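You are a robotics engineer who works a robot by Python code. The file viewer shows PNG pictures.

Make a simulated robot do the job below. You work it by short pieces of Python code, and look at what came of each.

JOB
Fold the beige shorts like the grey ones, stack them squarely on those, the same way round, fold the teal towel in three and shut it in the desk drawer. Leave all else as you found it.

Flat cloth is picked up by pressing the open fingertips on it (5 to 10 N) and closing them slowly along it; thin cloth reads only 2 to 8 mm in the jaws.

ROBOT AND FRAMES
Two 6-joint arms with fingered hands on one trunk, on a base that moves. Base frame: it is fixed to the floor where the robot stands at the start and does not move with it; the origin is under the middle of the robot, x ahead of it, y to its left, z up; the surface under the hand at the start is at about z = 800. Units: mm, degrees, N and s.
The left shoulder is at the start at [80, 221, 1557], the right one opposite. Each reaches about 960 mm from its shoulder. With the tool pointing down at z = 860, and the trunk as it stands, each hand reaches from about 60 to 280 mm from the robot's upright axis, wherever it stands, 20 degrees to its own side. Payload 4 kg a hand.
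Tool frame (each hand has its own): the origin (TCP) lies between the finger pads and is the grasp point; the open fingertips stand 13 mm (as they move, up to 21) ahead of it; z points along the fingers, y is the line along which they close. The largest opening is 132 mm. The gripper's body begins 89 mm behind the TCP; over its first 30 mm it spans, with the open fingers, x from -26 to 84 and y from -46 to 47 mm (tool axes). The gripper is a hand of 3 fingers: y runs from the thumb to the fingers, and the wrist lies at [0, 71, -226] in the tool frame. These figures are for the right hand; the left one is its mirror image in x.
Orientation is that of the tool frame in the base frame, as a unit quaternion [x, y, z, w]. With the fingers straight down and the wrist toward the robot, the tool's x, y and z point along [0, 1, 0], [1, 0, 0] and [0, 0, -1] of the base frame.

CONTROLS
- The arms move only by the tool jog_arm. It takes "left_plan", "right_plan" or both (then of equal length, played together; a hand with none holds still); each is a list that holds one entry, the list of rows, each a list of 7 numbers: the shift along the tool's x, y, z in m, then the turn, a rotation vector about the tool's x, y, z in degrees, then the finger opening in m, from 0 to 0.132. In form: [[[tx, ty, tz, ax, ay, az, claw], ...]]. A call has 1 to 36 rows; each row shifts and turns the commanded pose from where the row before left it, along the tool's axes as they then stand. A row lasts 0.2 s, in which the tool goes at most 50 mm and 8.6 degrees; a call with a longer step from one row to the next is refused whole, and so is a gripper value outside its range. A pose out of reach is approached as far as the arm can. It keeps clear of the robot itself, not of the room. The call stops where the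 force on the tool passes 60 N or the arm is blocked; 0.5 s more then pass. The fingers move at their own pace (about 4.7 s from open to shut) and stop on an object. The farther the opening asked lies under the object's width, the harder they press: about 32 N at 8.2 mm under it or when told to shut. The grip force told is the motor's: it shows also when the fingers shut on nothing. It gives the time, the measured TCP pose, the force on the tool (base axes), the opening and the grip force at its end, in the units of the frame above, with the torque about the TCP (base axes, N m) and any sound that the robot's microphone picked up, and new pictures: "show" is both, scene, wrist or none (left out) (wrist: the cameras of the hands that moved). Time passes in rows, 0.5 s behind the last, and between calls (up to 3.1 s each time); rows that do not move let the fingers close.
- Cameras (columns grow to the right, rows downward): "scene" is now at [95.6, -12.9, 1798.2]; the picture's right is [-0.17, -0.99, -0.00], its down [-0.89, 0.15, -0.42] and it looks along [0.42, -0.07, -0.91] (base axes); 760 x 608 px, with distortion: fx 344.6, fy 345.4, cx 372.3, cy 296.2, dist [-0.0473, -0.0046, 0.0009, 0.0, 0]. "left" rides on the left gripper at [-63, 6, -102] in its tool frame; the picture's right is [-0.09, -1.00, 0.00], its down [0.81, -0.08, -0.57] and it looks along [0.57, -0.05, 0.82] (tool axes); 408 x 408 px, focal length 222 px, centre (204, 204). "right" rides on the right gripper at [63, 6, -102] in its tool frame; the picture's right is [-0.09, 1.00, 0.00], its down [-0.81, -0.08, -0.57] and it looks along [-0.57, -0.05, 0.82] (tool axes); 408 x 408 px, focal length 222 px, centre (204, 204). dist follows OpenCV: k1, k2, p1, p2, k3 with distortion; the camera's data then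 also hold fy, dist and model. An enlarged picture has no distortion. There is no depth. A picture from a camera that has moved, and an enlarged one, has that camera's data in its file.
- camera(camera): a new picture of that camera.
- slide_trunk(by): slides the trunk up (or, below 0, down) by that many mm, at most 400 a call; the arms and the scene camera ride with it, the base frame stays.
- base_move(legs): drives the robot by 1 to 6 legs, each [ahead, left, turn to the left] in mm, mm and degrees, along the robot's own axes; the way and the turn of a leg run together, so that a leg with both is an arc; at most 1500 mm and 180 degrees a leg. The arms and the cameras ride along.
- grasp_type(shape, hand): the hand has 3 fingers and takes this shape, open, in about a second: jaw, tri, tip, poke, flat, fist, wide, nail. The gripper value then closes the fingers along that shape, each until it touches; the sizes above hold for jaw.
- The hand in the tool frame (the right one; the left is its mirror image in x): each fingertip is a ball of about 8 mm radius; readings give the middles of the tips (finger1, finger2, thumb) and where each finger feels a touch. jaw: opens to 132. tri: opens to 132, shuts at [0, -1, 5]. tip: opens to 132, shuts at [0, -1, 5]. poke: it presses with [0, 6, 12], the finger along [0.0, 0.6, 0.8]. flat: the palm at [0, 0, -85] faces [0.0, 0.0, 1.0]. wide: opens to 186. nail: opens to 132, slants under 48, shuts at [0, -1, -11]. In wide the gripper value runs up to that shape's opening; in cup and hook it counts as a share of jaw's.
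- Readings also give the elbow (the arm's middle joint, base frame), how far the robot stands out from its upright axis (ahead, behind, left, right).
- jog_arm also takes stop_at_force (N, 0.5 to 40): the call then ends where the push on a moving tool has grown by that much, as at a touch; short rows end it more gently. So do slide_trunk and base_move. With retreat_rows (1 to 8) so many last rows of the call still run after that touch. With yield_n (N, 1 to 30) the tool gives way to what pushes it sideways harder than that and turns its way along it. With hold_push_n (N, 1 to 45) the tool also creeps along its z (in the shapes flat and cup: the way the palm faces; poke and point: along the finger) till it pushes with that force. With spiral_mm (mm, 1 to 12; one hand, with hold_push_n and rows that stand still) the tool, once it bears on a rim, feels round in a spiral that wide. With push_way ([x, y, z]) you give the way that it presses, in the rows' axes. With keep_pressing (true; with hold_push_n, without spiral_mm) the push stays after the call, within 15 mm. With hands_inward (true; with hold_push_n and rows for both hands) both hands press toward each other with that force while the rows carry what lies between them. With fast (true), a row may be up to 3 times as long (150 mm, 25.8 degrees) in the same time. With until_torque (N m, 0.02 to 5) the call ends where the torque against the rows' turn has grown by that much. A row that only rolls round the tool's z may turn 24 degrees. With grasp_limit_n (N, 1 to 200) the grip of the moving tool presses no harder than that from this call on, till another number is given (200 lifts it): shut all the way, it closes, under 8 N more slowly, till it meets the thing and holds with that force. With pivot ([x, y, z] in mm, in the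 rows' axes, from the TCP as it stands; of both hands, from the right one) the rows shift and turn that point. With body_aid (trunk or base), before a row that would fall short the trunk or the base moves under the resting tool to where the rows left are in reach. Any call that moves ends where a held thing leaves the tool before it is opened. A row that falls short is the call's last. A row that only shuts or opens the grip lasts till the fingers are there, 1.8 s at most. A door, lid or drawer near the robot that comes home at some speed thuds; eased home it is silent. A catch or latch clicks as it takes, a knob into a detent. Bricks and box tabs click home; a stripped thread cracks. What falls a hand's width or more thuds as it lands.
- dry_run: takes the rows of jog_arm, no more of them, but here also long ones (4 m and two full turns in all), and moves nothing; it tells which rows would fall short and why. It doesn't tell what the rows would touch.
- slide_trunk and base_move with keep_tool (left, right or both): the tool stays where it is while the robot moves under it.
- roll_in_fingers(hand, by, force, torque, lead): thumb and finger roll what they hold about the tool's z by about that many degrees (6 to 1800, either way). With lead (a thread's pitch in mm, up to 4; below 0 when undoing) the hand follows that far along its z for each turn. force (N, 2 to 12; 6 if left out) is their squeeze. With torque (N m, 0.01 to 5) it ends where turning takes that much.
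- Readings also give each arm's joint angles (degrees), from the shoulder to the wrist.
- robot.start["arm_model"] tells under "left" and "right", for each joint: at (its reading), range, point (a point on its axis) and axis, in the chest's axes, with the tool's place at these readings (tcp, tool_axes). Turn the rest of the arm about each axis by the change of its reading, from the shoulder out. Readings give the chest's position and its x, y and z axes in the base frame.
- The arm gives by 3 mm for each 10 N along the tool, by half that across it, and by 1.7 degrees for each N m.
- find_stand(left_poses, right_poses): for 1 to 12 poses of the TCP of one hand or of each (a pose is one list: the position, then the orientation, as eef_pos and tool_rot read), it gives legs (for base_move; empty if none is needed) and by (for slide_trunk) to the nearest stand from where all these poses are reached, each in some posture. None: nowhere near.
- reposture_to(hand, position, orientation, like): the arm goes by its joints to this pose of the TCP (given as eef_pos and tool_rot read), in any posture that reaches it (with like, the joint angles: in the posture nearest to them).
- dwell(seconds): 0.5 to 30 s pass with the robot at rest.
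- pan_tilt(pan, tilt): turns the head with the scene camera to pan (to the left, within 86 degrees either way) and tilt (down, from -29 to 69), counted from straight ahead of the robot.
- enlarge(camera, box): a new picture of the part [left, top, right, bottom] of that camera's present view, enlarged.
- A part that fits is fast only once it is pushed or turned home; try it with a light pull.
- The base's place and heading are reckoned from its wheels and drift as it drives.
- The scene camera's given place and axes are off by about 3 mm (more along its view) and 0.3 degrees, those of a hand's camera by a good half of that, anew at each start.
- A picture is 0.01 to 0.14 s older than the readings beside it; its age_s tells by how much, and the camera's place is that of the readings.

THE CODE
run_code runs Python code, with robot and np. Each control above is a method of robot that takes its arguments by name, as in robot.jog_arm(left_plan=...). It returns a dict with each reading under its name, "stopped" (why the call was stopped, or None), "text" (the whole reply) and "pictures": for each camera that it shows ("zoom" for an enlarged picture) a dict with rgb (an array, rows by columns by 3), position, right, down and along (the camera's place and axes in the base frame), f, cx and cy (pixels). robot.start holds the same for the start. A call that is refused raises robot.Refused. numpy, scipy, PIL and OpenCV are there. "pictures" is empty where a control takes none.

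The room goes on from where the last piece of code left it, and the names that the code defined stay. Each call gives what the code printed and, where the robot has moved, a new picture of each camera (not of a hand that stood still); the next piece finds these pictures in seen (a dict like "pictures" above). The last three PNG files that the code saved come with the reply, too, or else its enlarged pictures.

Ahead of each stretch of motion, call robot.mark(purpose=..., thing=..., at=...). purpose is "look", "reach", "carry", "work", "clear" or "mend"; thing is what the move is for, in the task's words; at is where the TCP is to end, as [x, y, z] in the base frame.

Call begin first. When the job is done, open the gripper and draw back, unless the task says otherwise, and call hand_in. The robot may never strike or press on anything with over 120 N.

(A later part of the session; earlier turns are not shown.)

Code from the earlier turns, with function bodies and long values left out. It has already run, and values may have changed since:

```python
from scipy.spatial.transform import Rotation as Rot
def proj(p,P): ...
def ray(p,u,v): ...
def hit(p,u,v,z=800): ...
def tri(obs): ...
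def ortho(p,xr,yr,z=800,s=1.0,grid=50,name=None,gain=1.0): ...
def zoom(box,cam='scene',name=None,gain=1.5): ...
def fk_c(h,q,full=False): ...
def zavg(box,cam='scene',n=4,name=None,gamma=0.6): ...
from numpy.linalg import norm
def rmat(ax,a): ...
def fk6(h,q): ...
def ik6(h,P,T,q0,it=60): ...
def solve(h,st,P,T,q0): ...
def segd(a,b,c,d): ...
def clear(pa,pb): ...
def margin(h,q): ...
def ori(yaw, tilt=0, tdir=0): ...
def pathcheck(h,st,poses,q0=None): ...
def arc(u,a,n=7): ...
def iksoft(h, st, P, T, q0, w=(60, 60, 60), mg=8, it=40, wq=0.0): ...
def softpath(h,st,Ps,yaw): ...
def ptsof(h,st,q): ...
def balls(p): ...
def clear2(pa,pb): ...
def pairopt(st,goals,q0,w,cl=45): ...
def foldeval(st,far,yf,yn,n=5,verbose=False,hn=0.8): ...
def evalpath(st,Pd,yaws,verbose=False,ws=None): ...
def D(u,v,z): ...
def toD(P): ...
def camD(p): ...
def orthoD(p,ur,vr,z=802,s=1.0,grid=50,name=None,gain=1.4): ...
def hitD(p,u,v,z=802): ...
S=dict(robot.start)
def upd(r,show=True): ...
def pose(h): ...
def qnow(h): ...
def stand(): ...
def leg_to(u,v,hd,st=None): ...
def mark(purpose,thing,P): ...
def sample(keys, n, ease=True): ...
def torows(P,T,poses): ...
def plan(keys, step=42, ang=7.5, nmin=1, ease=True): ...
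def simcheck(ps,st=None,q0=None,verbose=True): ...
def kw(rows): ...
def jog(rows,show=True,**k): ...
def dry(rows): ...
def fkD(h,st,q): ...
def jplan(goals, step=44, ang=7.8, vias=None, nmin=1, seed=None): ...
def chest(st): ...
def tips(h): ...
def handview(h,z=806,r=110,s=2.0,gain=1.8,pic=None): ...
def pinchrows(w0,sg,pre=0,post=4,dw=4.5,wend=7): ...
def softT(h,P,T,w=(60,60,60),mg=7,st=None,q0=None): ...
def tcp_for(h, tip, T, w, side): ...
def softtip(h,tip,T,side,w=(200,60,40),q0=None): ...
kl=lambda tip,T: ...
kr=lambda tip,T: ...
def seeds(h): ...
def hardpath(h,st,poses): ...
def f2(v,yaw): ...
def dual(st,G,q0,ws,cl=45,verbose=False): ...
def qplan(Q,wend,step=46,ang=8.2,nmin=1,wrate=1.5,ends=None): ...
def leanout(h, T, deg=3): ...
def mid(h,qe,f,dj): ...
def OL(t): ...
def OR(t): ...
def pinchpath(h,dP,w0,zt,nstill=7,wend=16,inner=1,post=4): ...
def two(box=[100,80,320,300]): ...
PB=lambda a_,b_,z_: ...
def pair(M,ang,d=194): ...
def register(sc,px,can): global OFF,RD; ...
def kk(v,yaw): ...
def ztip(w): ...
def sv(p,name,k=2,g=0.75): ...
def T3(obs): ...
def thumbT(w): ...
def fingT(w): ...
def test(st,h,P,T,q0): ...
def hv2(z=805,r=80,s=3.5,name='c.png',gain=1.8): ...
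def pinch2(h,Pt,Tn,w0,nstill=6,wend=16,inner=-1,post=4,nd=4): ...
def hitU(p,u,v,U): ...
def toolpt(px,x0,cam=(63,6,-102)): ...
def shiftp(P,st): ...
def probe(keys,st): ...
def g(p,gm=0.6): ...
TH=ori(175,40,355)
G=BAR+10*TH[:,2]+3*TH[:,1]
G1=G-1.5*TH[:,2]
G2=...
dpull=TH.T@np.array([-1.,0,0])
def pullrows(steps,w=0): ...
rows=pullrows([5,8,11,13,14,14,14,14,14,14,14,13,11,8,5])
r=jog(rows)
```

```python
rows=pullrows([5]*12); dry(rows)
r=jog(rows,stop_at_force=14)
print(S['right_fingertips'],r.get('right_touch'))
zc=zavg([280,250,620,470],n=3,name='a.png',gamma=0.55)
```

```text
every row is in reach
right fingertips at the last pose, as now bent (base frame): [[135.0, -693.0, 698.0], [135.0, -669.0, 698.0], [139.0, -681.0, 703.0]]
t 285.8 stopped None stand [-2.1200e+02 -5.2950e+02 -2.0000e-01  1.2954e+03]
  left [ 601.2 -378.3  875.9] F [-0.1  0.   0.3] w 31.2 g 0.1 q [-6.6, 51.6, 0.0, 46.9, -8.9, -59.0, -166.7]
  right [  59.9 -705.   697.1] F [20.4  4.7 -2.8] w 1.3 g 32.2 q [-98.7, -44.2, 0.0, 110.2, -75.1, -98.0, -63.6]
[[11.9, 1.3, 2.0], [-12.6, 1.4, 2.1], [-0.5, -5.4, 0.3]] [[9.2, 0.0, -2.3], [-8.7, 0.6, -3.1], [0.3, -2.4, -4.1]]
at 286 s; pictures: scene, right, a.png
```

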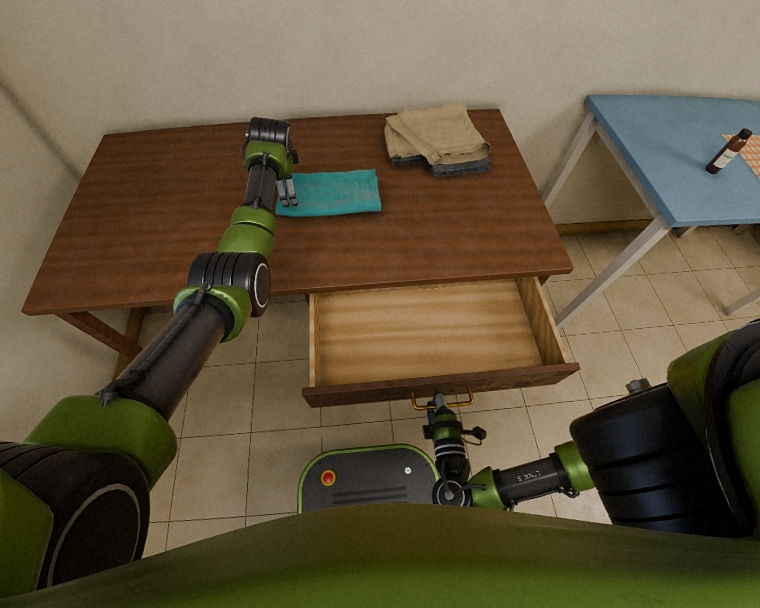

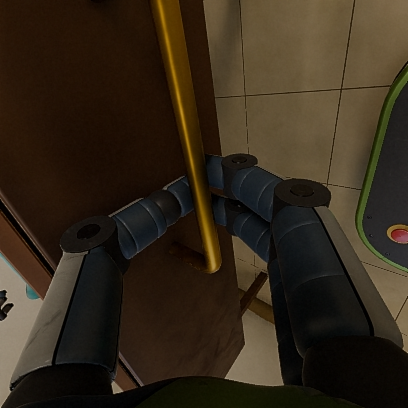

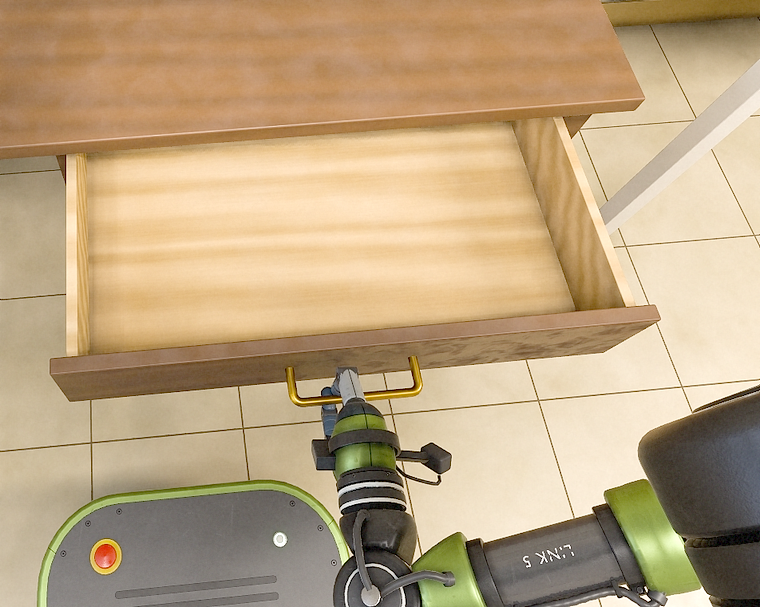

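```python
def hitV(p,u,v,V):
    o=toD(np.asarray(p['position'])); d=toD(np.asarray(p['position'])+ray(p,u,v))-o
    return np.round(o+d*(V-o[1])/d[1],1)
print('front top',[hitD(zc,*px,769).tolist() for px in [(50,359),(50,373),(657,305),(660,319)]])
for z in (750,757,764): print(z,'walls top inner',hitD(zc,77,250,z),hitD(zc,590,215,z))
Vr=hitD(zc,590,215,757)[1]; Vl=hitD(zc,77,250,757)[1]
print('floor',hitV(zc,546,217,Vr),hitV(zc,88,250,Vl))
for z in (650,656,662): print(z,hitD(zc,546,217,z),hitD(zc,88,250,z),hitD(zc,300,141,z))
# way out
P,T=pose('right'); Pc=G2-[265,0,0]
print(P,Pc)
```

```text
front top [[107.8, -396.3, 769.0], [93.4, -396.5, 769.0], [107.2, -1046.3, 769.0], [91.9, -1043.4, 769.0]]
750 walls top inner [ 235.7 -422.4  750. ] [  225.7 -1023.4   750. ]
757 walls top inner [ 232.7 -423.4  757. ] [  222.8 -1019.1   757. ]
764 walls top inner [ 229.7 -424.4  764. ] [  219.8 -1014.8   764. ]
floor [  264.9 -1019.1   662.8] [ 274.2 -423.4  658.5]
650 [  270.3 -1026.2   650. ] [ 277.9 -422.3  650. ] [ 415.9 -720.4  650. ]
656 [  267.8 -1022.9   656. ] [ 275.3 -423.1  656. ] [ 412.4 -719.2  656. ]
662 [  265.2 -1019.6   662. ] [ 272.7 -423.8  662. ] [ 408.8 -717.9  662. ]
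[  59.89296894 -704.99245406  697.1       ] [  53.44290367 -705.47619237  699.98862223]
at 286 s; pictures: none, as the robot has not moved
```

```python
Pc=G2-[265,0,0]
L=[]
for i,(du,t,w) in enumerate([(5,40,7),(6,39,13),(5,38,18),(3,37,24),(1,36,29),(-1,35,34),(-2,34,34)]):
    L.append((Pc+[du,0,0],ori(175,t,355),w))
for dz,du,t in [(8,-2,34),(22,-2,33),(42,-3,31)]:
    L.append((Pc+[du,0,dz],ori(175,t,355),34))
k0=L[-1]
K=[k0,(np.array([66,-700,800.]),ori(175,24,356),40),(np.array([190,-672,858.]),ori(175,16,358),52),(np.array([420,-615,896.]),ori(175,11,0),58),(np.array([606,-570,905.]),ori(176,8,0),58)]
L2=sample(K,20,False)
Lr=L+L2
PL,TL=pose('left')
n=len(Lr); Ll=[(PL,TL,31)]*(n-10)+sample([(PL,TL,31),(np.array([609,-381,905.]),ori(184,8,2),58)],10,True)
ps={'left':Ll,'right':Lr}; rows={'left':torows(PL,TL,Ll),'right':torows(Pc,TH,Lr)}
print(n,np.round([norm(x[:3])*1000 for x in rows['right']]))
for p,t,w in Lr[:18]: print(np.round(p+t@thumbT(w))[[0,2]],np.round(p+t@np.array([0,-45-w*0.23,-44]))[[0,2]],np.round(p+t@fingT(w))[[0,2]],np.round(p+t@np.array([0,40+w*0.23,-44]))[[0,2]])
simcheck(ps); dry(rows)
```

```text
30 [ 5.  1.  1.  2.  2.  2.  1.  8. 14. 20. 12. 12. 12. 12. 13. 17. 25. 31.
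 34. 35. 40. 49. 53. 52. 47. 42. 40. 38. 37. 35.]
[ 70. 705.] [ 66. 764.] [ 53. 688.] [ -1. 707.]
[ 74. 706.] [ 69. 764.] [ 51. 686.] [ -1. 707.]
[ 75. 708.] [ 70. 765.] [ 48. 685.] [ -3. 707.]
[ 75. 709.] [ 70. 766.] [ 43. 683.] [ -6. 708.]
[ 75. 710.] [ 70. 766.] [ 39. 682.] [ -9. 708.]
[ 76. 711.] [ 70. 766.] [ 35. 681.] [-12. 709.]
[ 75. 711.] [ 71. 766.] [ 33. 681.] [-13. 710.]
[ 75. 719.] [ 71. 774.] [ 33. 689.] [-13. 718.]
[ 75. 733.] [ 72. 788.] [ 33. 704.] [-12. 733.]
[ 74. 752.] [ 73. 807.] [ 31. 724.] [-13. 755.]
[ 76. 763.] [ 76. 818.] [ 31. 736.] [-12. 768.]
[ 79. 774.] [ 79. 829.] [ 32. 748.] [-10. 781.]
[ 83. 786.] [ 84. 840.] [ 35. 760.] [ -6. 794.]
[ 88. 797.] [ 91. 851.] [ 38. 772.] [ -2. 807.]
[ 94. 808.] [ 97. 862.] [ 42. 784.] [  3. 820.]
[106. 820.] [111. 874.] [ 52. 796.] [ 15. 834.]
[128. 832.] [134. 885.] [ 71. 808.] [ 36. 848.]
[157. 843.] [164. 896.] [ 97. 821.] [ 64. 861.]
n 30 err [0, 0, 0, 0, 0, 0, 0, 0, 0, 0, 0, 0, 0, 0, 0, 0, 0, 0, 0, 0, 0, 0, 0, 0, 0, 0, 0, 0, 0, 0] 
 minmargin 4 clear 68 max u 609 {'left': array([  -6.,   48.,   57.,   -9.,  -57., -168.]), 'right': array([ -17.,   53.,   47.,  -18.,  -55., -155.])}
every row is in reach
left fingertips at the last pose, as now bent (base frame): [[630.0, -298.0, 898.0], [634.0, -322.0, 898.0], [680.0, -302.0, 906.0]]
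right fingertips at the last pose, as now bent (base frame): [[672.0, -506.0, 903.0], [671.0, -482.0, 903.0], [677.0, -494.0, 905.0]]
at 286 s; pictures: scene
```

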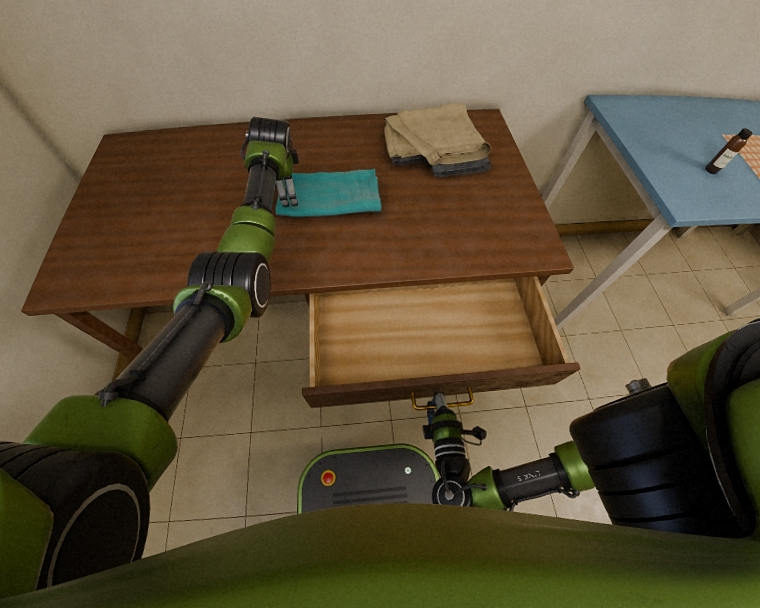

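```python
K=[k0,(np.array([61,-700,803.]),ori(175,25,356),40),(np.array([190,-672,860.]),ori(175,16,358),52),(np.array([420,-615,896.]),ori(175,11,0),58),(np.array([606,-570,905.]),ori(176,8,0),58)]
Lr=L+sample(K,23,True)
n=len(Lr); Ll=[(PL,TL,31)]*(n-10)+sample([(PL,TL,31),(np.array([609,-381,905.]),ori(184,8,2),58)],10,True)
rows={'left':torows(PL,TL,Ll),'right':torows(Pc,TH,Lr)}
print(np.round([norm(x[:3])*1000 for x in rows['right']]))
if max(norm(x[:3])*1000 for x in rows['right'])>49:
    Lr=L+sample(K,22,False)[:-1]; Lr+=[(Lr[-1][0]+(K[-1][0]-Lr[-1][0])*f,K[-1][1],58) for f in (0.65,1.0)]
    n=len(Lr); Ll=[(PL,TL,31)]*(n-10)+sample([(PL,TL,31),(np.array([609,-381,905.]),ori(184,8,2),58)],10,True)
    rows={'left':torows(PL,TL,Ll),'right':torows(Pc,TH,Lr)}
    print(np.round([norm(x[:3])*1000 for x in rows['right']]))
dry(rows)
mark('clear','desk drawer',Lr[9][0])
r=jog({h:x[:10] for h,x in rows.items()})
if not r['stopped'] and norm(r['right_force'])<5:
    mark('reach','teal towel',(606,-570,860))
    r=jog({h:x[10:] for h,x in rows.items()})
    if not r['stopped']:
        r=robot.slide_trunk(by=-45); upd(r)
        print(np.round(tips('left')),np.round(tips('right')))
        hv2(z=812,r=100,s=3,name='c.png')
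        z1=zavg([260,150,420,240],name='a.png',n=3,gamma=0.9)
```

```text
[ 5.  1.  1.  2.  2.  2.  1.  8. 14. 20.  6.  7.  8.  9. 10. 11. 12. 18.
 29. 37. 40. 41. 51. 57. 55. 49. 41. 37. 32. 28. 24. 20. 16.]
[ 5.  1.  1.  2.  2.  2.  1.  8. 14. 20. 11. 11. 11. 11. 11. 12. 18. 25.
 30. 33. 33. 36. 44. 47. 48. 45. 39. 37. 36. 35. 33. 20. 11.]
every row is in reach
left fingertips at the last pose, as now bent (base frame): [[630.0, -298.0, 898.0], [634.0, -322.0, 898.0], [680.0, -302.0, 906.0]]
right fingertips at the last pose, as now bent (base frame): [[671.0, -506.0, 903.0], [671.0, -482.0, 903.0], [677.0, -494.0, 905.0]]
t 289.3 stopped None stand [-2.1220e+02 -5.2960e+02 -2.0000e-01  1.2954e+03]
  left [ 600.3 -377.3  877.3] F [ 0.2 -0.4  0.9] w 30.8 g 0.1 q [-6.5, 52.0, 0.0, 46.0, -8.8, -58.6, -166.7]
  right [  51.8 -705.1  742.2] F [-0.   0.6 -2.2] w 33.9 g 0.1 q [-84.0, -49.7, 0.0, 124.9, -71.9, -84.1, -76.2]
t 295.2 stopped None stand [-2.1220e+02 -5.2960e+02 -2.0000e-01  1.2954e+03]
  left [ 607.9 -379.6  905.7] F [0.  0.3 0.4] w 57.3 g 0.1 q [-7.0, 46.7, 0.0, 59.0, -9.4, -58.3, -167.8]
  right [ 607.6 -568.4  905. ] F [-0.5  0.4 -0.3] w 56.9 g 0.1 q [-16.3, 51.9, 0.0, 49.2, -17.4, -56.0, -156.0]
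t 296.5 stopped None stand [-2.1220e+02 -5.2960e+02 -2.0000e-01  1.2497e+03]
  left [ 608.2 -380.   861.9] F [ 0.6 -0.1  1.1] w 57.3 g 0.0 q [-7.0, 46.9, 0.0, 58.9, -9.4, -58.4, -167.8]
  right [ 606.9 -568.3  860.2] F [-0.6  0.5 -0.4] w 56.9 g 0.0 q [-16.4, 51.8, 0.0, 49.4, -17.3, -56.1, -156.1]
[[ 573. -370.  851.]
 [ 573. -394.  852.]
 [ 646. -378.  863.]] [[ 571. -578.  850.]
 [ 573. -554.  850.]
 [ 644. -571.  861.]]
at 296 s; pictures: scene, right, left, c.png, a.png
```

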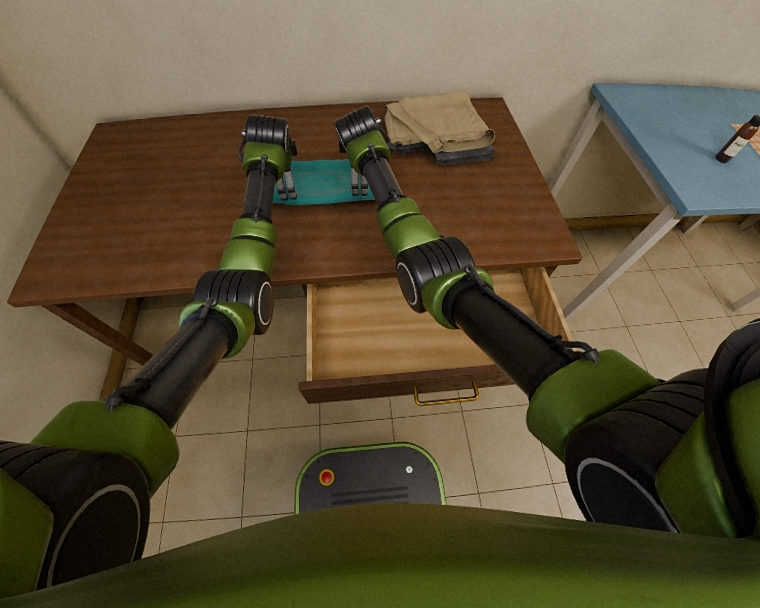

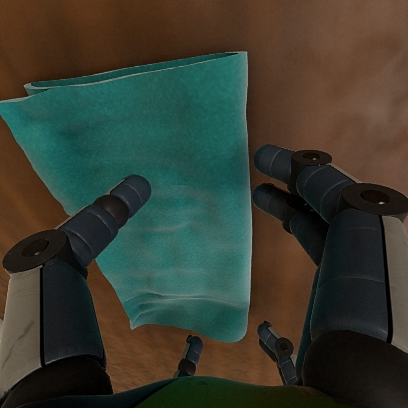

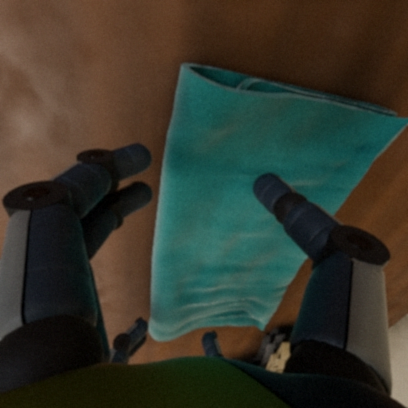

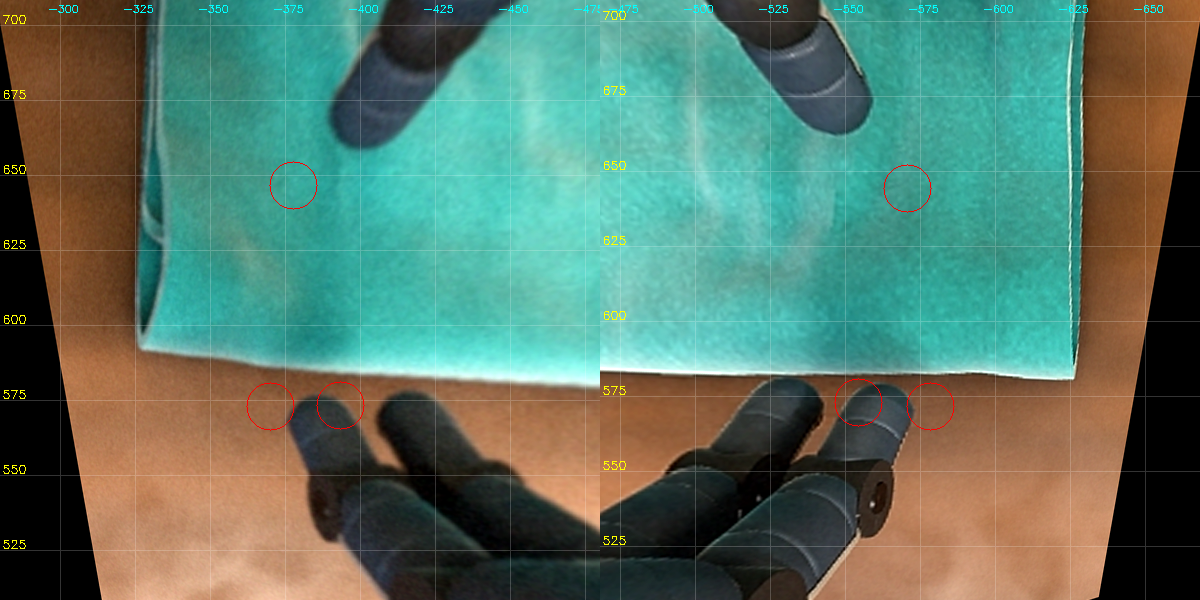

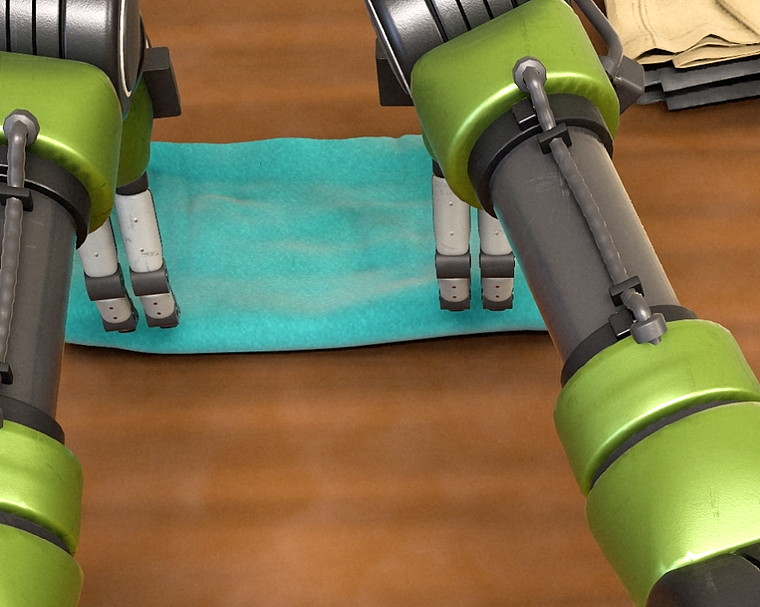

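```python
def pinch3(h,thumb_uv,yaw,td,w0,wend=24,dh=10.5,zt=822.5,nstill=6,post=4,nd=4):
    P,T=pose(h)
    def at(w):
        t=np.degrees(np.arcsin(dh/(w+17))); Tn=ori(yaw,t,td); o=Tn@thumbT(w)
        return np.array([thumb_uv[0]-o[0],thumb_uv[1]-o[1],zt]),Tn
    Pt,Tn=at(w0); rv=Rot.from_matrix(Tn@T.T).as_rotvec(); fs=np.sin(np.pi/2*np.arange(1,nd+1)/nd)
    L=[(P+(Pt-P)*np.array([min(1,1.3*f),min(1,1.3*f),f]),Rot.from_rotvec(rv*min(1,1.3*f)).as_matrix()@T,w0) for f in fs]+[(Pt,Tn,w0)]*nstill
    w=w0
    while w>0:
        w=w-4.5 if w-4.5>wend else 0
        L.append((*at(max(w,wend)),w))
    L=L+[L[-1]]*post
    return torows(P,T,L),L
rows={};ps={}
rows['left'],ps['left']=pinch3('left',(652,-378),184,4,62)
rows['right'],ps['right']=pinch3('right',(649,-571),177,357,62)
for h in ps: print(h,[np.round(p+t@fingT(max(w,24))).tolist() for p,t,w in ps[h][5::5]])
simcheck(ps); dry(rows)
mark('reach','teal towel',ps['right'][-1][0])
r=jog(rows,hold_push_n=7)
print(np.round(tips('left')),np.round(tips('right')))
z1=zavg([260,150,420,240],name='a.png',n=3,gamma=0.9)
two([0,0,408,408])
```

```text
left [[574.0, -383.0, 812.0], [579.0, -383.0, 812.0], [601.0, -382.0, 812.0], [613.0, -381.0, 812.0]]
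right [[571.0, -567.0, 812.0], [576.0, -567.0, 812.0], [598.0, -568.0, 812.0], [610.0, -569.0, 812.0]]
n 23 err [0, 0, 0, 0, 0, 0, 0, 0, 0, 0, 0, 0, 0, 0, 0, 0, 0, 0, 0, 0, 0, 0, 0] 
 minmargin 4 clear 65 max u 631 {'left': array([  -6.,   46.,   51.,  -13.,  -44., -165.]), 'right': array([ -17.,   53.,   39.,  -25.,  -41., -149.])}
every row is in reach
left fingertips at the last pose, as now bent (base frame): [[643.0, -297.0, 808.0], [646.0, -321.0, 808.0], [715.0, -297.0, 828.0]]
right fingertips at the last pose, as now bent (base frame): [[660.0, -507.0, 808.0], [659.0, -483.0, 808.0], [730.0, -492.0, 828.0]]
t 301.7 stopped None stand [-2.1220e+02 -5.2960e+02 -2.0000e-01  1.2497e+03]
  left [ 631.6 -380.   816.3] F [-2.4 -2.7  7.2] w 20.2 g 32.4 q [-7.1, 46.1, 0.0, 50.5, -13.1, -42.9, -163.5]
  right [ 629.6 -568.8  814.9] F [-1.4  3.3  5.4] w 21.4 g 31.6 q [-16.5, 51.4, 0.0, 39.9, -24.8, -40.4, -149.1]
[[ 620. -369.  812.]
 [ 622. -393.  812.]
 [ 643. -379.  819.]] [[ 619. -580.  810.]
 [ 619. -557.  810.]
 [ 642. -570.  818.]]
at 302 s; pictures: scene, right, left, a.png, d.png
```

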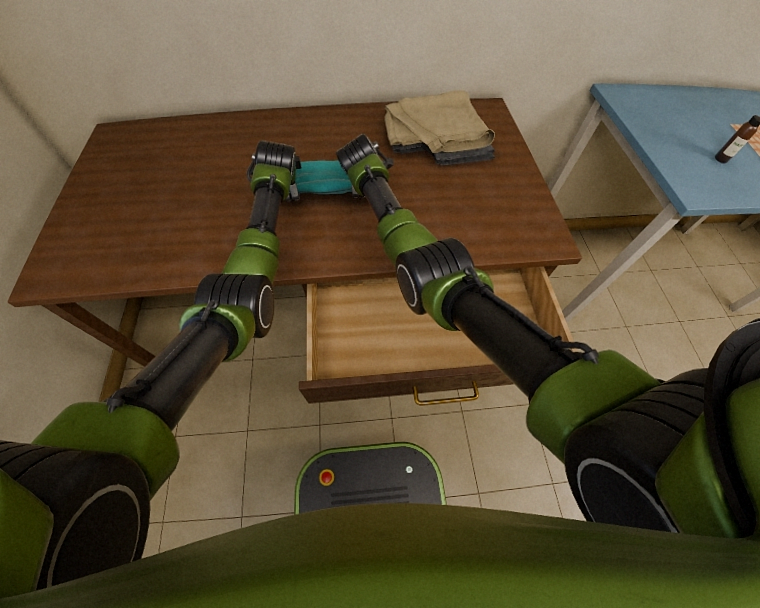

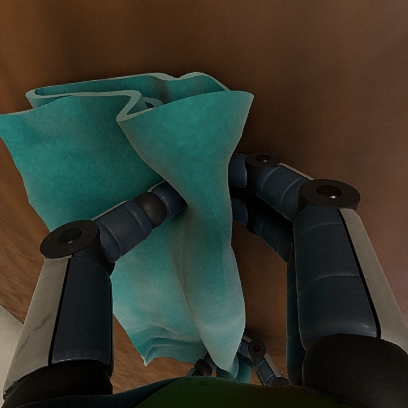

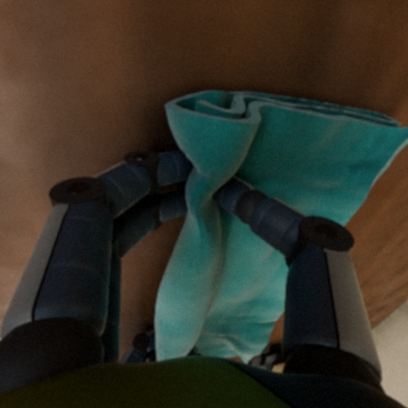

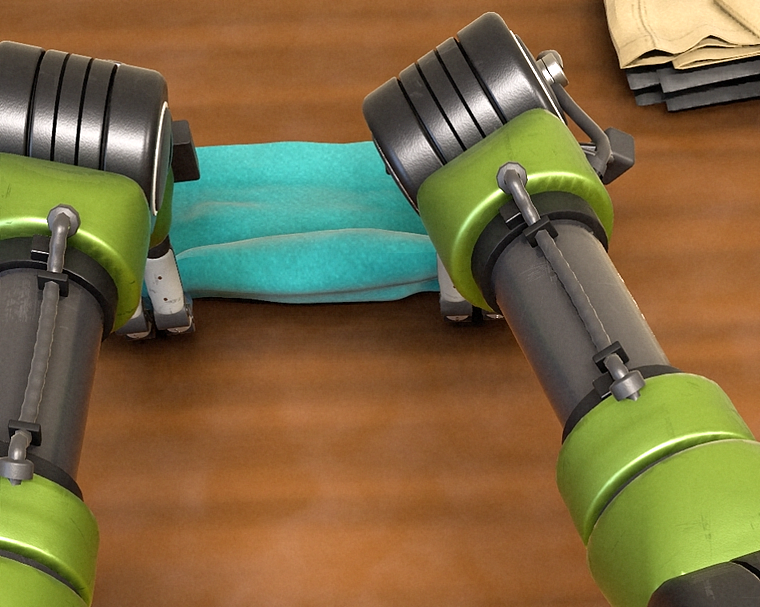

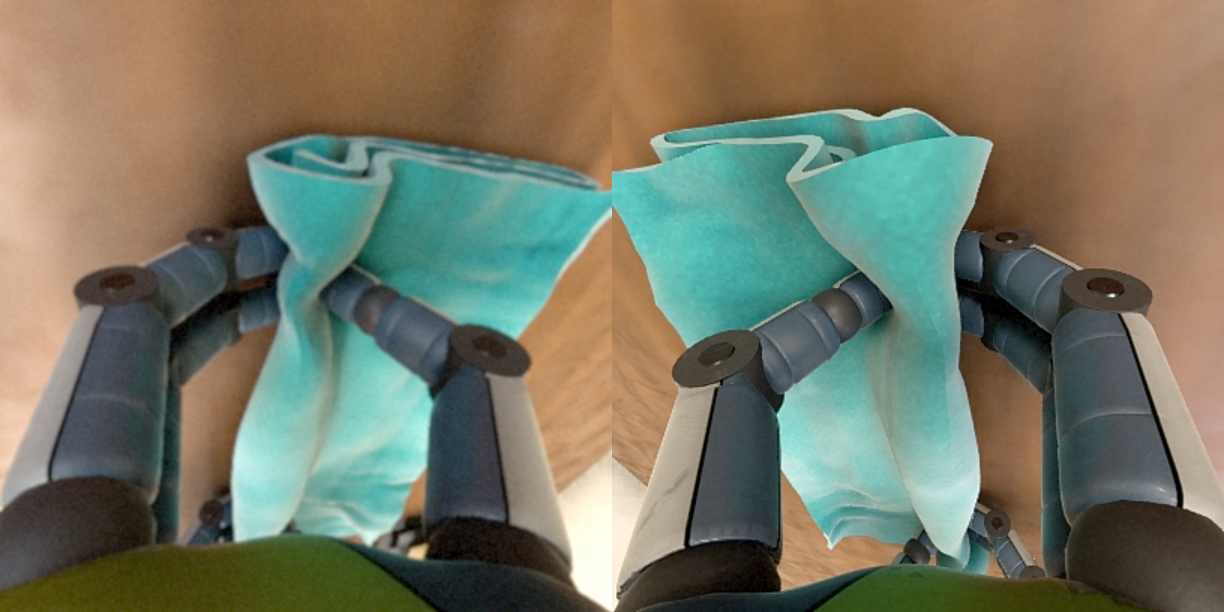

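```python
PL,_=pose('left');PR,_=pose('right')
def kk(v0,yaws,td): return [((618,v0,858),ori(yaws[0],16,td),0),((580,v0-8,912),ori(yaws[1],17,td),0),((460,v0-75,938),ori(yaws[2],20,0),0),((340,v0-135,935),ori(yaws[3],23,0),0),((288,v0-145,915),ori(yaws[3],25,0),0)]
keys={'left':kk(-380,(185,185,184,183),4),'right':kk(-569,(176,175,174,173),357)}
rows,ps=plan(keys,step=32,ang=5)
simcheck(ps); dry(rows)
mark('carry','teal towel',(288,-714,915))
r=jog({h:x[:8] for h,x in rows.items()})
rest={h:x[8:] for h,x in rows.items()}
z1=zavg([260,140,420,260],name='a.png',n=2,gamma=0.9)
two([0,0,408,408])
```

```text
n 33 err [0, 0, 0, 0, 0, 0, 0, 0, 0, 0, 0, 0, 0, 0, 0, 0, 0, 0, 0, 0, 0, 0, 0, 0, 0, 0, 0, 0, 0, 0, 0, 0, 0] 
 minmargin 5 clear 59 max u 631 {'left': array([ -39.,    4.,  130.,  -38.,  -79., -150.]), 'right': array([ -11.,   -5.,  141.,  -15.,  -73., -165.])}
every row is in reach
left fingertips at the last pose, as now bent (base frame): [[339.0, -470.0, 904.0], [344.0, -494.0, 905.0], [362.0, -479.0, 916.0]]
right fingertips at the last pose, as now bent (base frame): [[359.0, -681.0, 906.0], [359.0, -657.0, 906.0], [379.0, -670.0, 918.0]]
t 303.8 stopped None stand [-2.1220e+02 -5.2960e+02 -2.0000e-01  1.2497e+03]
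  left [ 619.4 -380.5  852.7] F [ 0.2 -2.   1.2] w 19.1 g 32.0 q [-7.6, 43.1, 0.0, 61.9, -13.5, -50.5, -164.0]
  right [ 619.4 -570.   851.6] F [ 0.2  2.3 -1. ] w 20.7 g 32.4 q [-17.0, 47.9, 0.0, 52.8, -23.0, -48.9, -152.3]
at 304 s; pictures: scene, right, left, a.png, d.png
```

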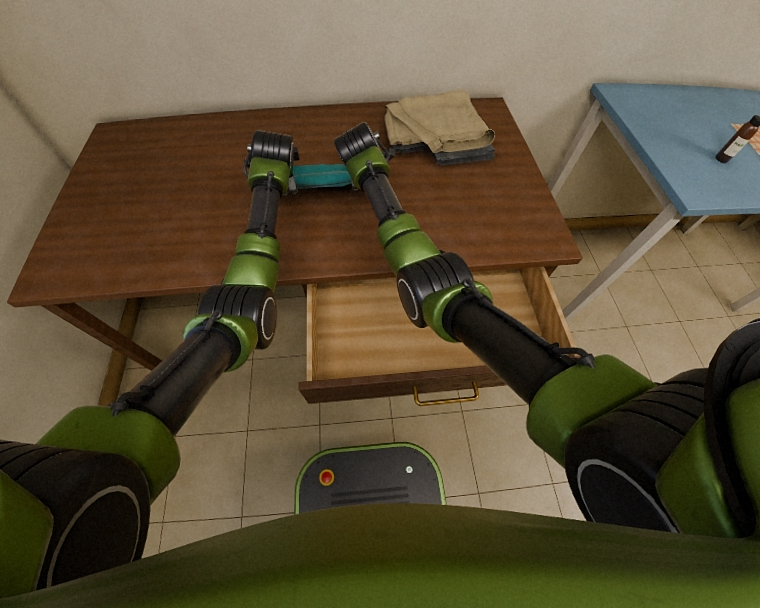

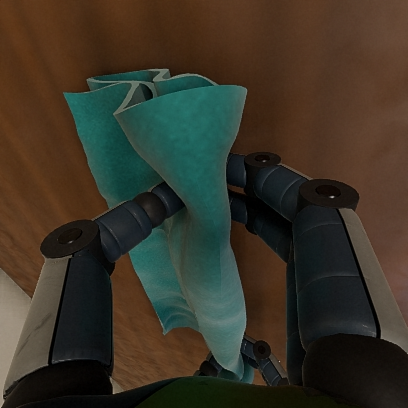

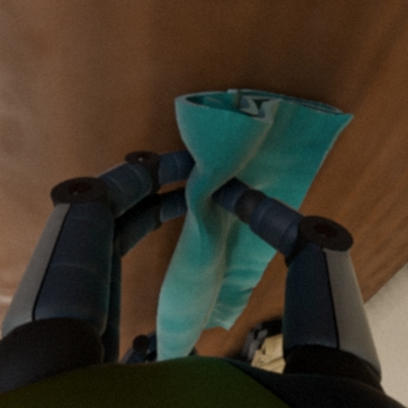

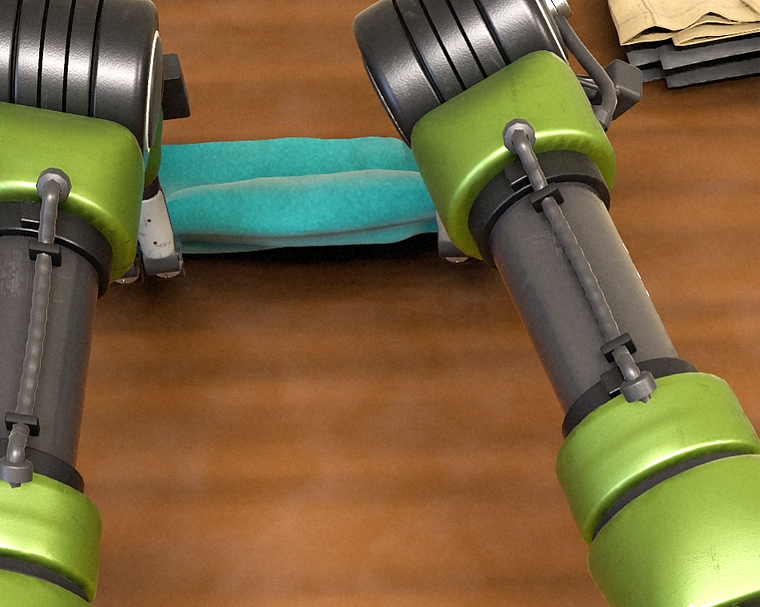

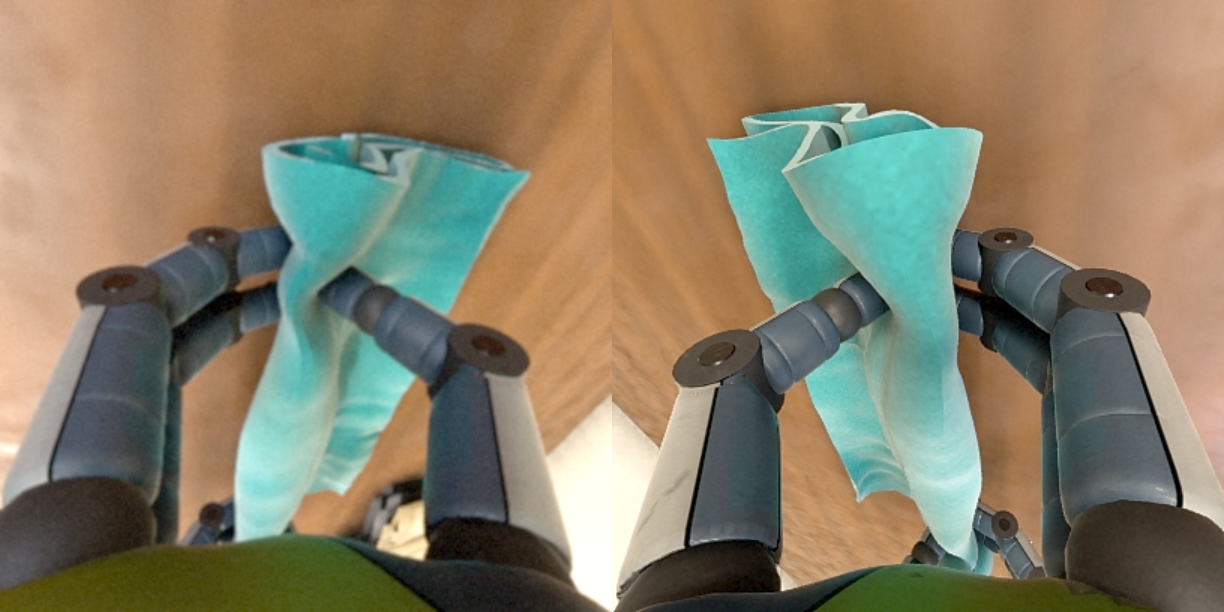

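```python
def kk(v0,yaws,td): return [((582,v0-8,912),ori(yaws[1],17,td),0),((460,v0-75,938),ori(yaws[2],20,0),0),((335,v0-135,928),ori(yaws[3],23,0),0),((286,v0-145,875),ori(yaws[3],26,0),0),((290,v0-145,792),ori(yaws[3],30,0),0)]
keys={'left':kk(-380,(185,185,184,183),4),'right':kk(-569,(176,175,174,174),357)}
rows,ps=plan(keys,step=36,ang=5)
simcheck(ps); dry(rows)
mark('carry','teal towel',(290,-714,792))
r=jog(rows)
z1=zavg([270,220,560,420],name='a.png',n=2,gamma=0.7)
two([0,0,408,408])
```

```text
n 29 err [0, 0, 0, 0, 0, 0, 0, 0, 0, 0, 0, 0, 0, 0, 0, 0, 0, 0, 0, 0, 0, 0, 0, 0, 0, 0, 0, 0, 0] 
 minmargin 5 clear 59 max u 619 {'left': array([ -41.,   -7.,  117.,  -49.,  -58., -130.]), 'right': array([ -11.,  -18.,  127.,  -22.,  -41., -155.])}
every row is in reach
left fingertips at the last pose, as now bent (base frame): [[342.0, -469.0, 783.0], [345.0, -493.0, 783.0], [363.0, -478.0, 795.0]]
right fingertips at the last pose, as now bent (base frame): [[361.0, -681.0, 784.0], [361.0, -657.0, 785.0], [382.0, -669.0, 798.0]]
t 310.0 stopped None stand [-2.1220e+02 -5.2960e+02 -2.0000e-01  1.2497e+03]
  left [ 289.8 -525.3  790.1] F [-0.5 -3.6  2.5] w 17.8 g 32.5 q [-41.9, -6.3, 0.0, 115.7, -50.2, -58.6, -128.0]
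  right [ 289.7 -714.8  791.9] F [ 0.2  1.6 -1.6] w 19.5 g 31.8 q [-9.4, -18.9, 0.0, 127.1, -18.9, -40.6, -157.5]
at 310 s; pictures: scene, right, left, a.png, d.png
```

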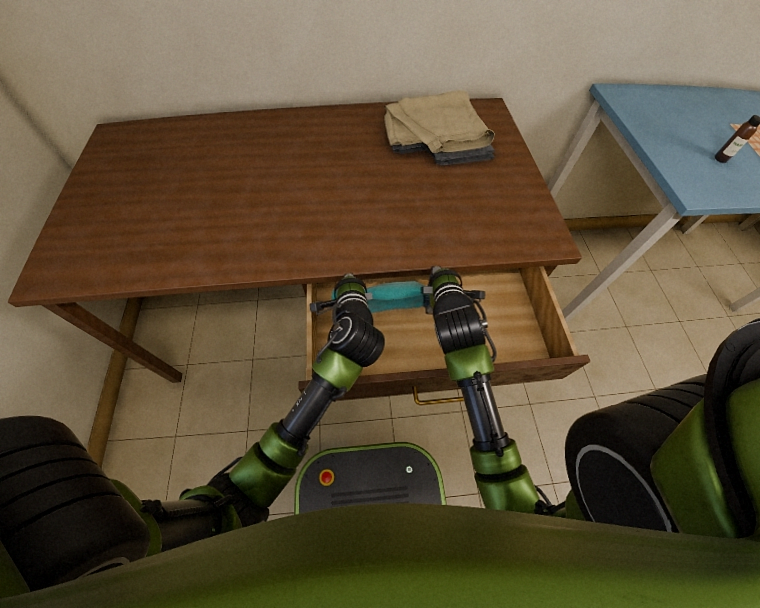

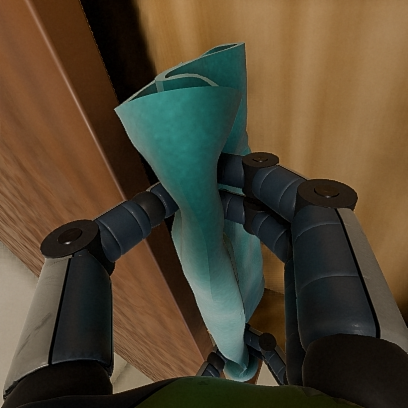

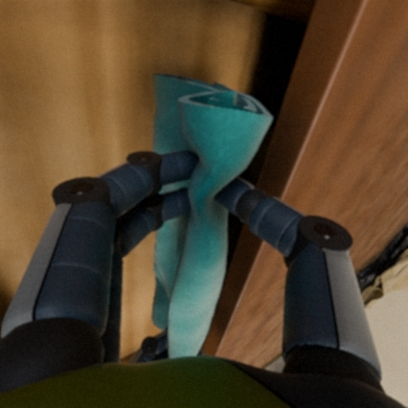

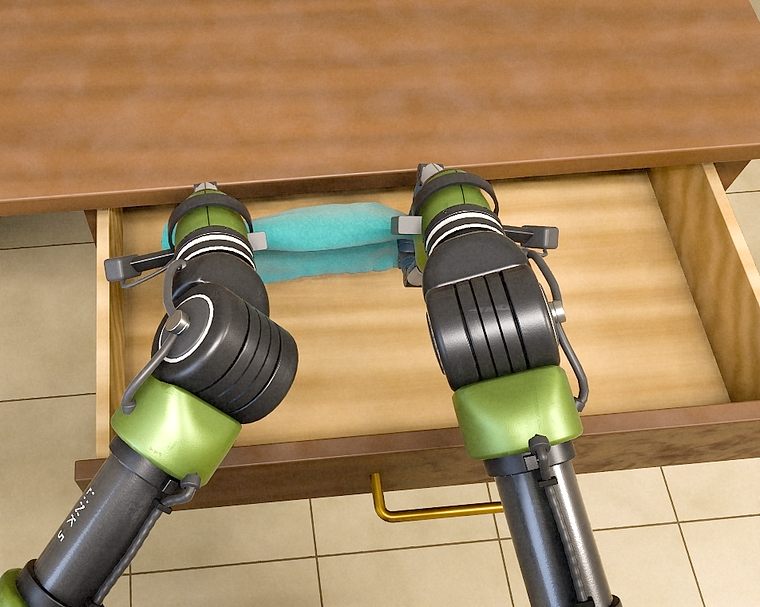

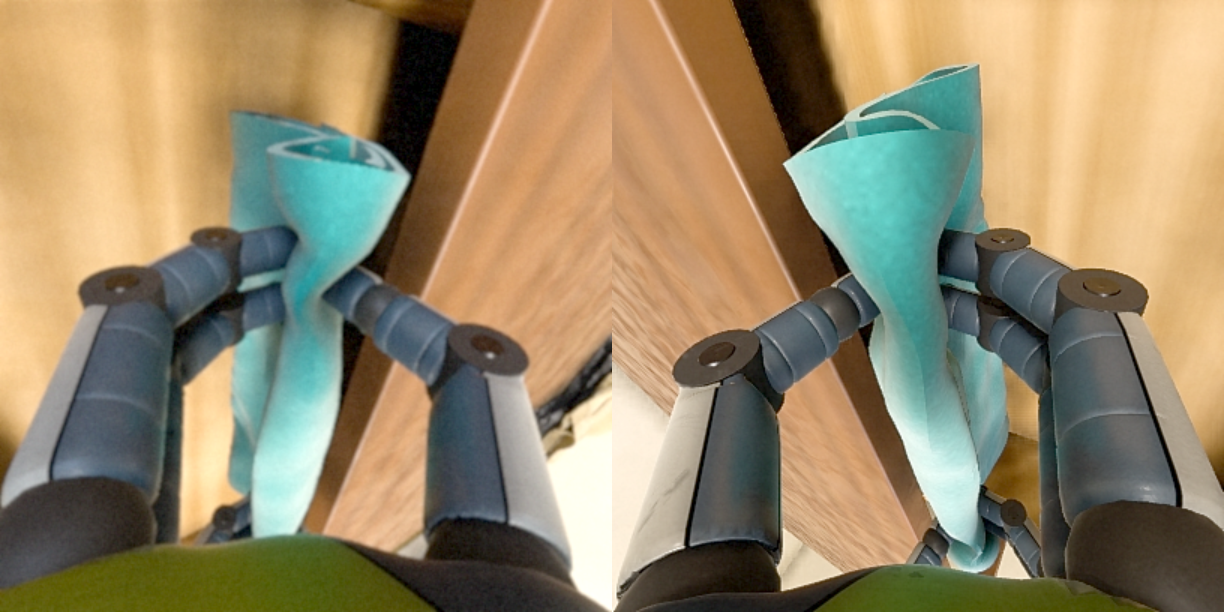

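```python
pl=seen['left'];pr=seen['right']
for z in (670,680,690,700): print(z,'L',hitD(pl,155,75,z),'Lfar',hitD(pl,160,327,z),'R',hitD(pr,245,44,z),'Rfar',hitD(pr,262,296,z),'scene',hitD(z1,330,277,z))
print(T3([(pl,155,75),(pr,262,296)]),T3([(pl,160,327),(pr,245,44)]))
```

```text
670 L [ 302.9 -486.7  670. ] Lfar [ 323.4 -928.4  670. ] R [ 307.5 -772.7  670. ] Rfar [ 309.6 -417.2  670. ] scene [ 309.8 -640.5  670. ]
680 L [ 299.3 -485.6  680. ] Lfar [ 318.7 -905.6  680. ] R [ 303.6 -772.9  680. ] Rfar [ 305.7 -434.9  680. ] scene [ 304.7 -639.2  680. ]
690 L [ 295.7 -484.4  690. ] Lfar [ 314.1 -882.8  690. ] R [ 299.7 -773.2  690. ] Rfar [ 301.7 -452.6  690. ] scene [ 299.6 -638.   690. ]
700 L [ 292.  -483.3  700. ] Lfar [ 309.5 -860.   700. ] R [ 295.9 -773.4  700. ] Rfar [ 297.7 -470.3  700. ] scene [ 294.4 -636.7  700. ]
(array([ 293., -483.,  706.]), [array([3.8, 0.6]), array([1.9, 0.1])]) (array([ 287., -774.,  736.]), [array([-3.8,  0.4]), array([-9.3,  2.5])])
at 310 s; pictures: none, as the robot has not moved
```

```python
def kk(v,yaw): return [((306,v,768),ori(yaw,31,0),0),((302,v,748),ori(yaw,30,0),0),((276,v,722),ori(yaw,26,0),0),((245,v,694),ori(yaw,19,0),0),((223,v,681),ori(yaw,14,0),0)]
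keys={'left':kk(-526,183),'right':kk(-714,175)}
rows,ps=plan(keys,step=14,ang=4)
simcheck(ps); dry(rows)
print(max((p+t@np.array([0,-47,-42]))[0]+10 for p,t,w in ps['right']))
mark('carry','teal towel',(223,-714,681))
r=jog(rows)
z1=zavg([290,240,530,420],name='a.png',n=2,gamma=0.7)
two([0,0,408,408])
```

```text
n 20 err [0, 0, 0, 0, 0, 0, 0, 0, 0, 0, 0, 0, 0, 0, 0, 0, 0, 0, 0, 0] 
 minmargin 16 clear 68 max u 306 {'left': array([ -43.,  -10.,  108.,  -41.,  -61., -126.]), 'right': array([ -12.,  -22.,  118.,  -18.,  -44., -156.])}
every row is in reach
left fingertips at the last pose, as now bent (base frame): [[275.0, -476.0, 676.0], [279.0, -500.0, 676.0], [299.0, -484.0, 683.0]]
right fingertips at the last pose, as now bent (base frame): [[295.0, -686.0, 677.0], [294.0, -662.0, 676.0], [318.0, -674.0, 683.0]]
334.5123103231144
t 314.9 stopped None stand [-2.1200e+02 -5.2950e+02 -2.0000e-01  1.2497e+03]
  left [ 223.4 -525.6  681.8] F [ 0.2 -3.   1.8] w 17.2 g 31.9 q [-44.0, -9.6, 0.0, 107.4, -42.3, -61.5, -124.5]
  right [ 223.8 -714.   681.3] F [ 0.6  2.  -0.4] w 17.8 g 31.8 q [-10.5, -22.7, 0.0, 117.9, -17.4, -42.9, -157.1]
at 315 s; pictures: scene, right, left, a.png, d.png
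```

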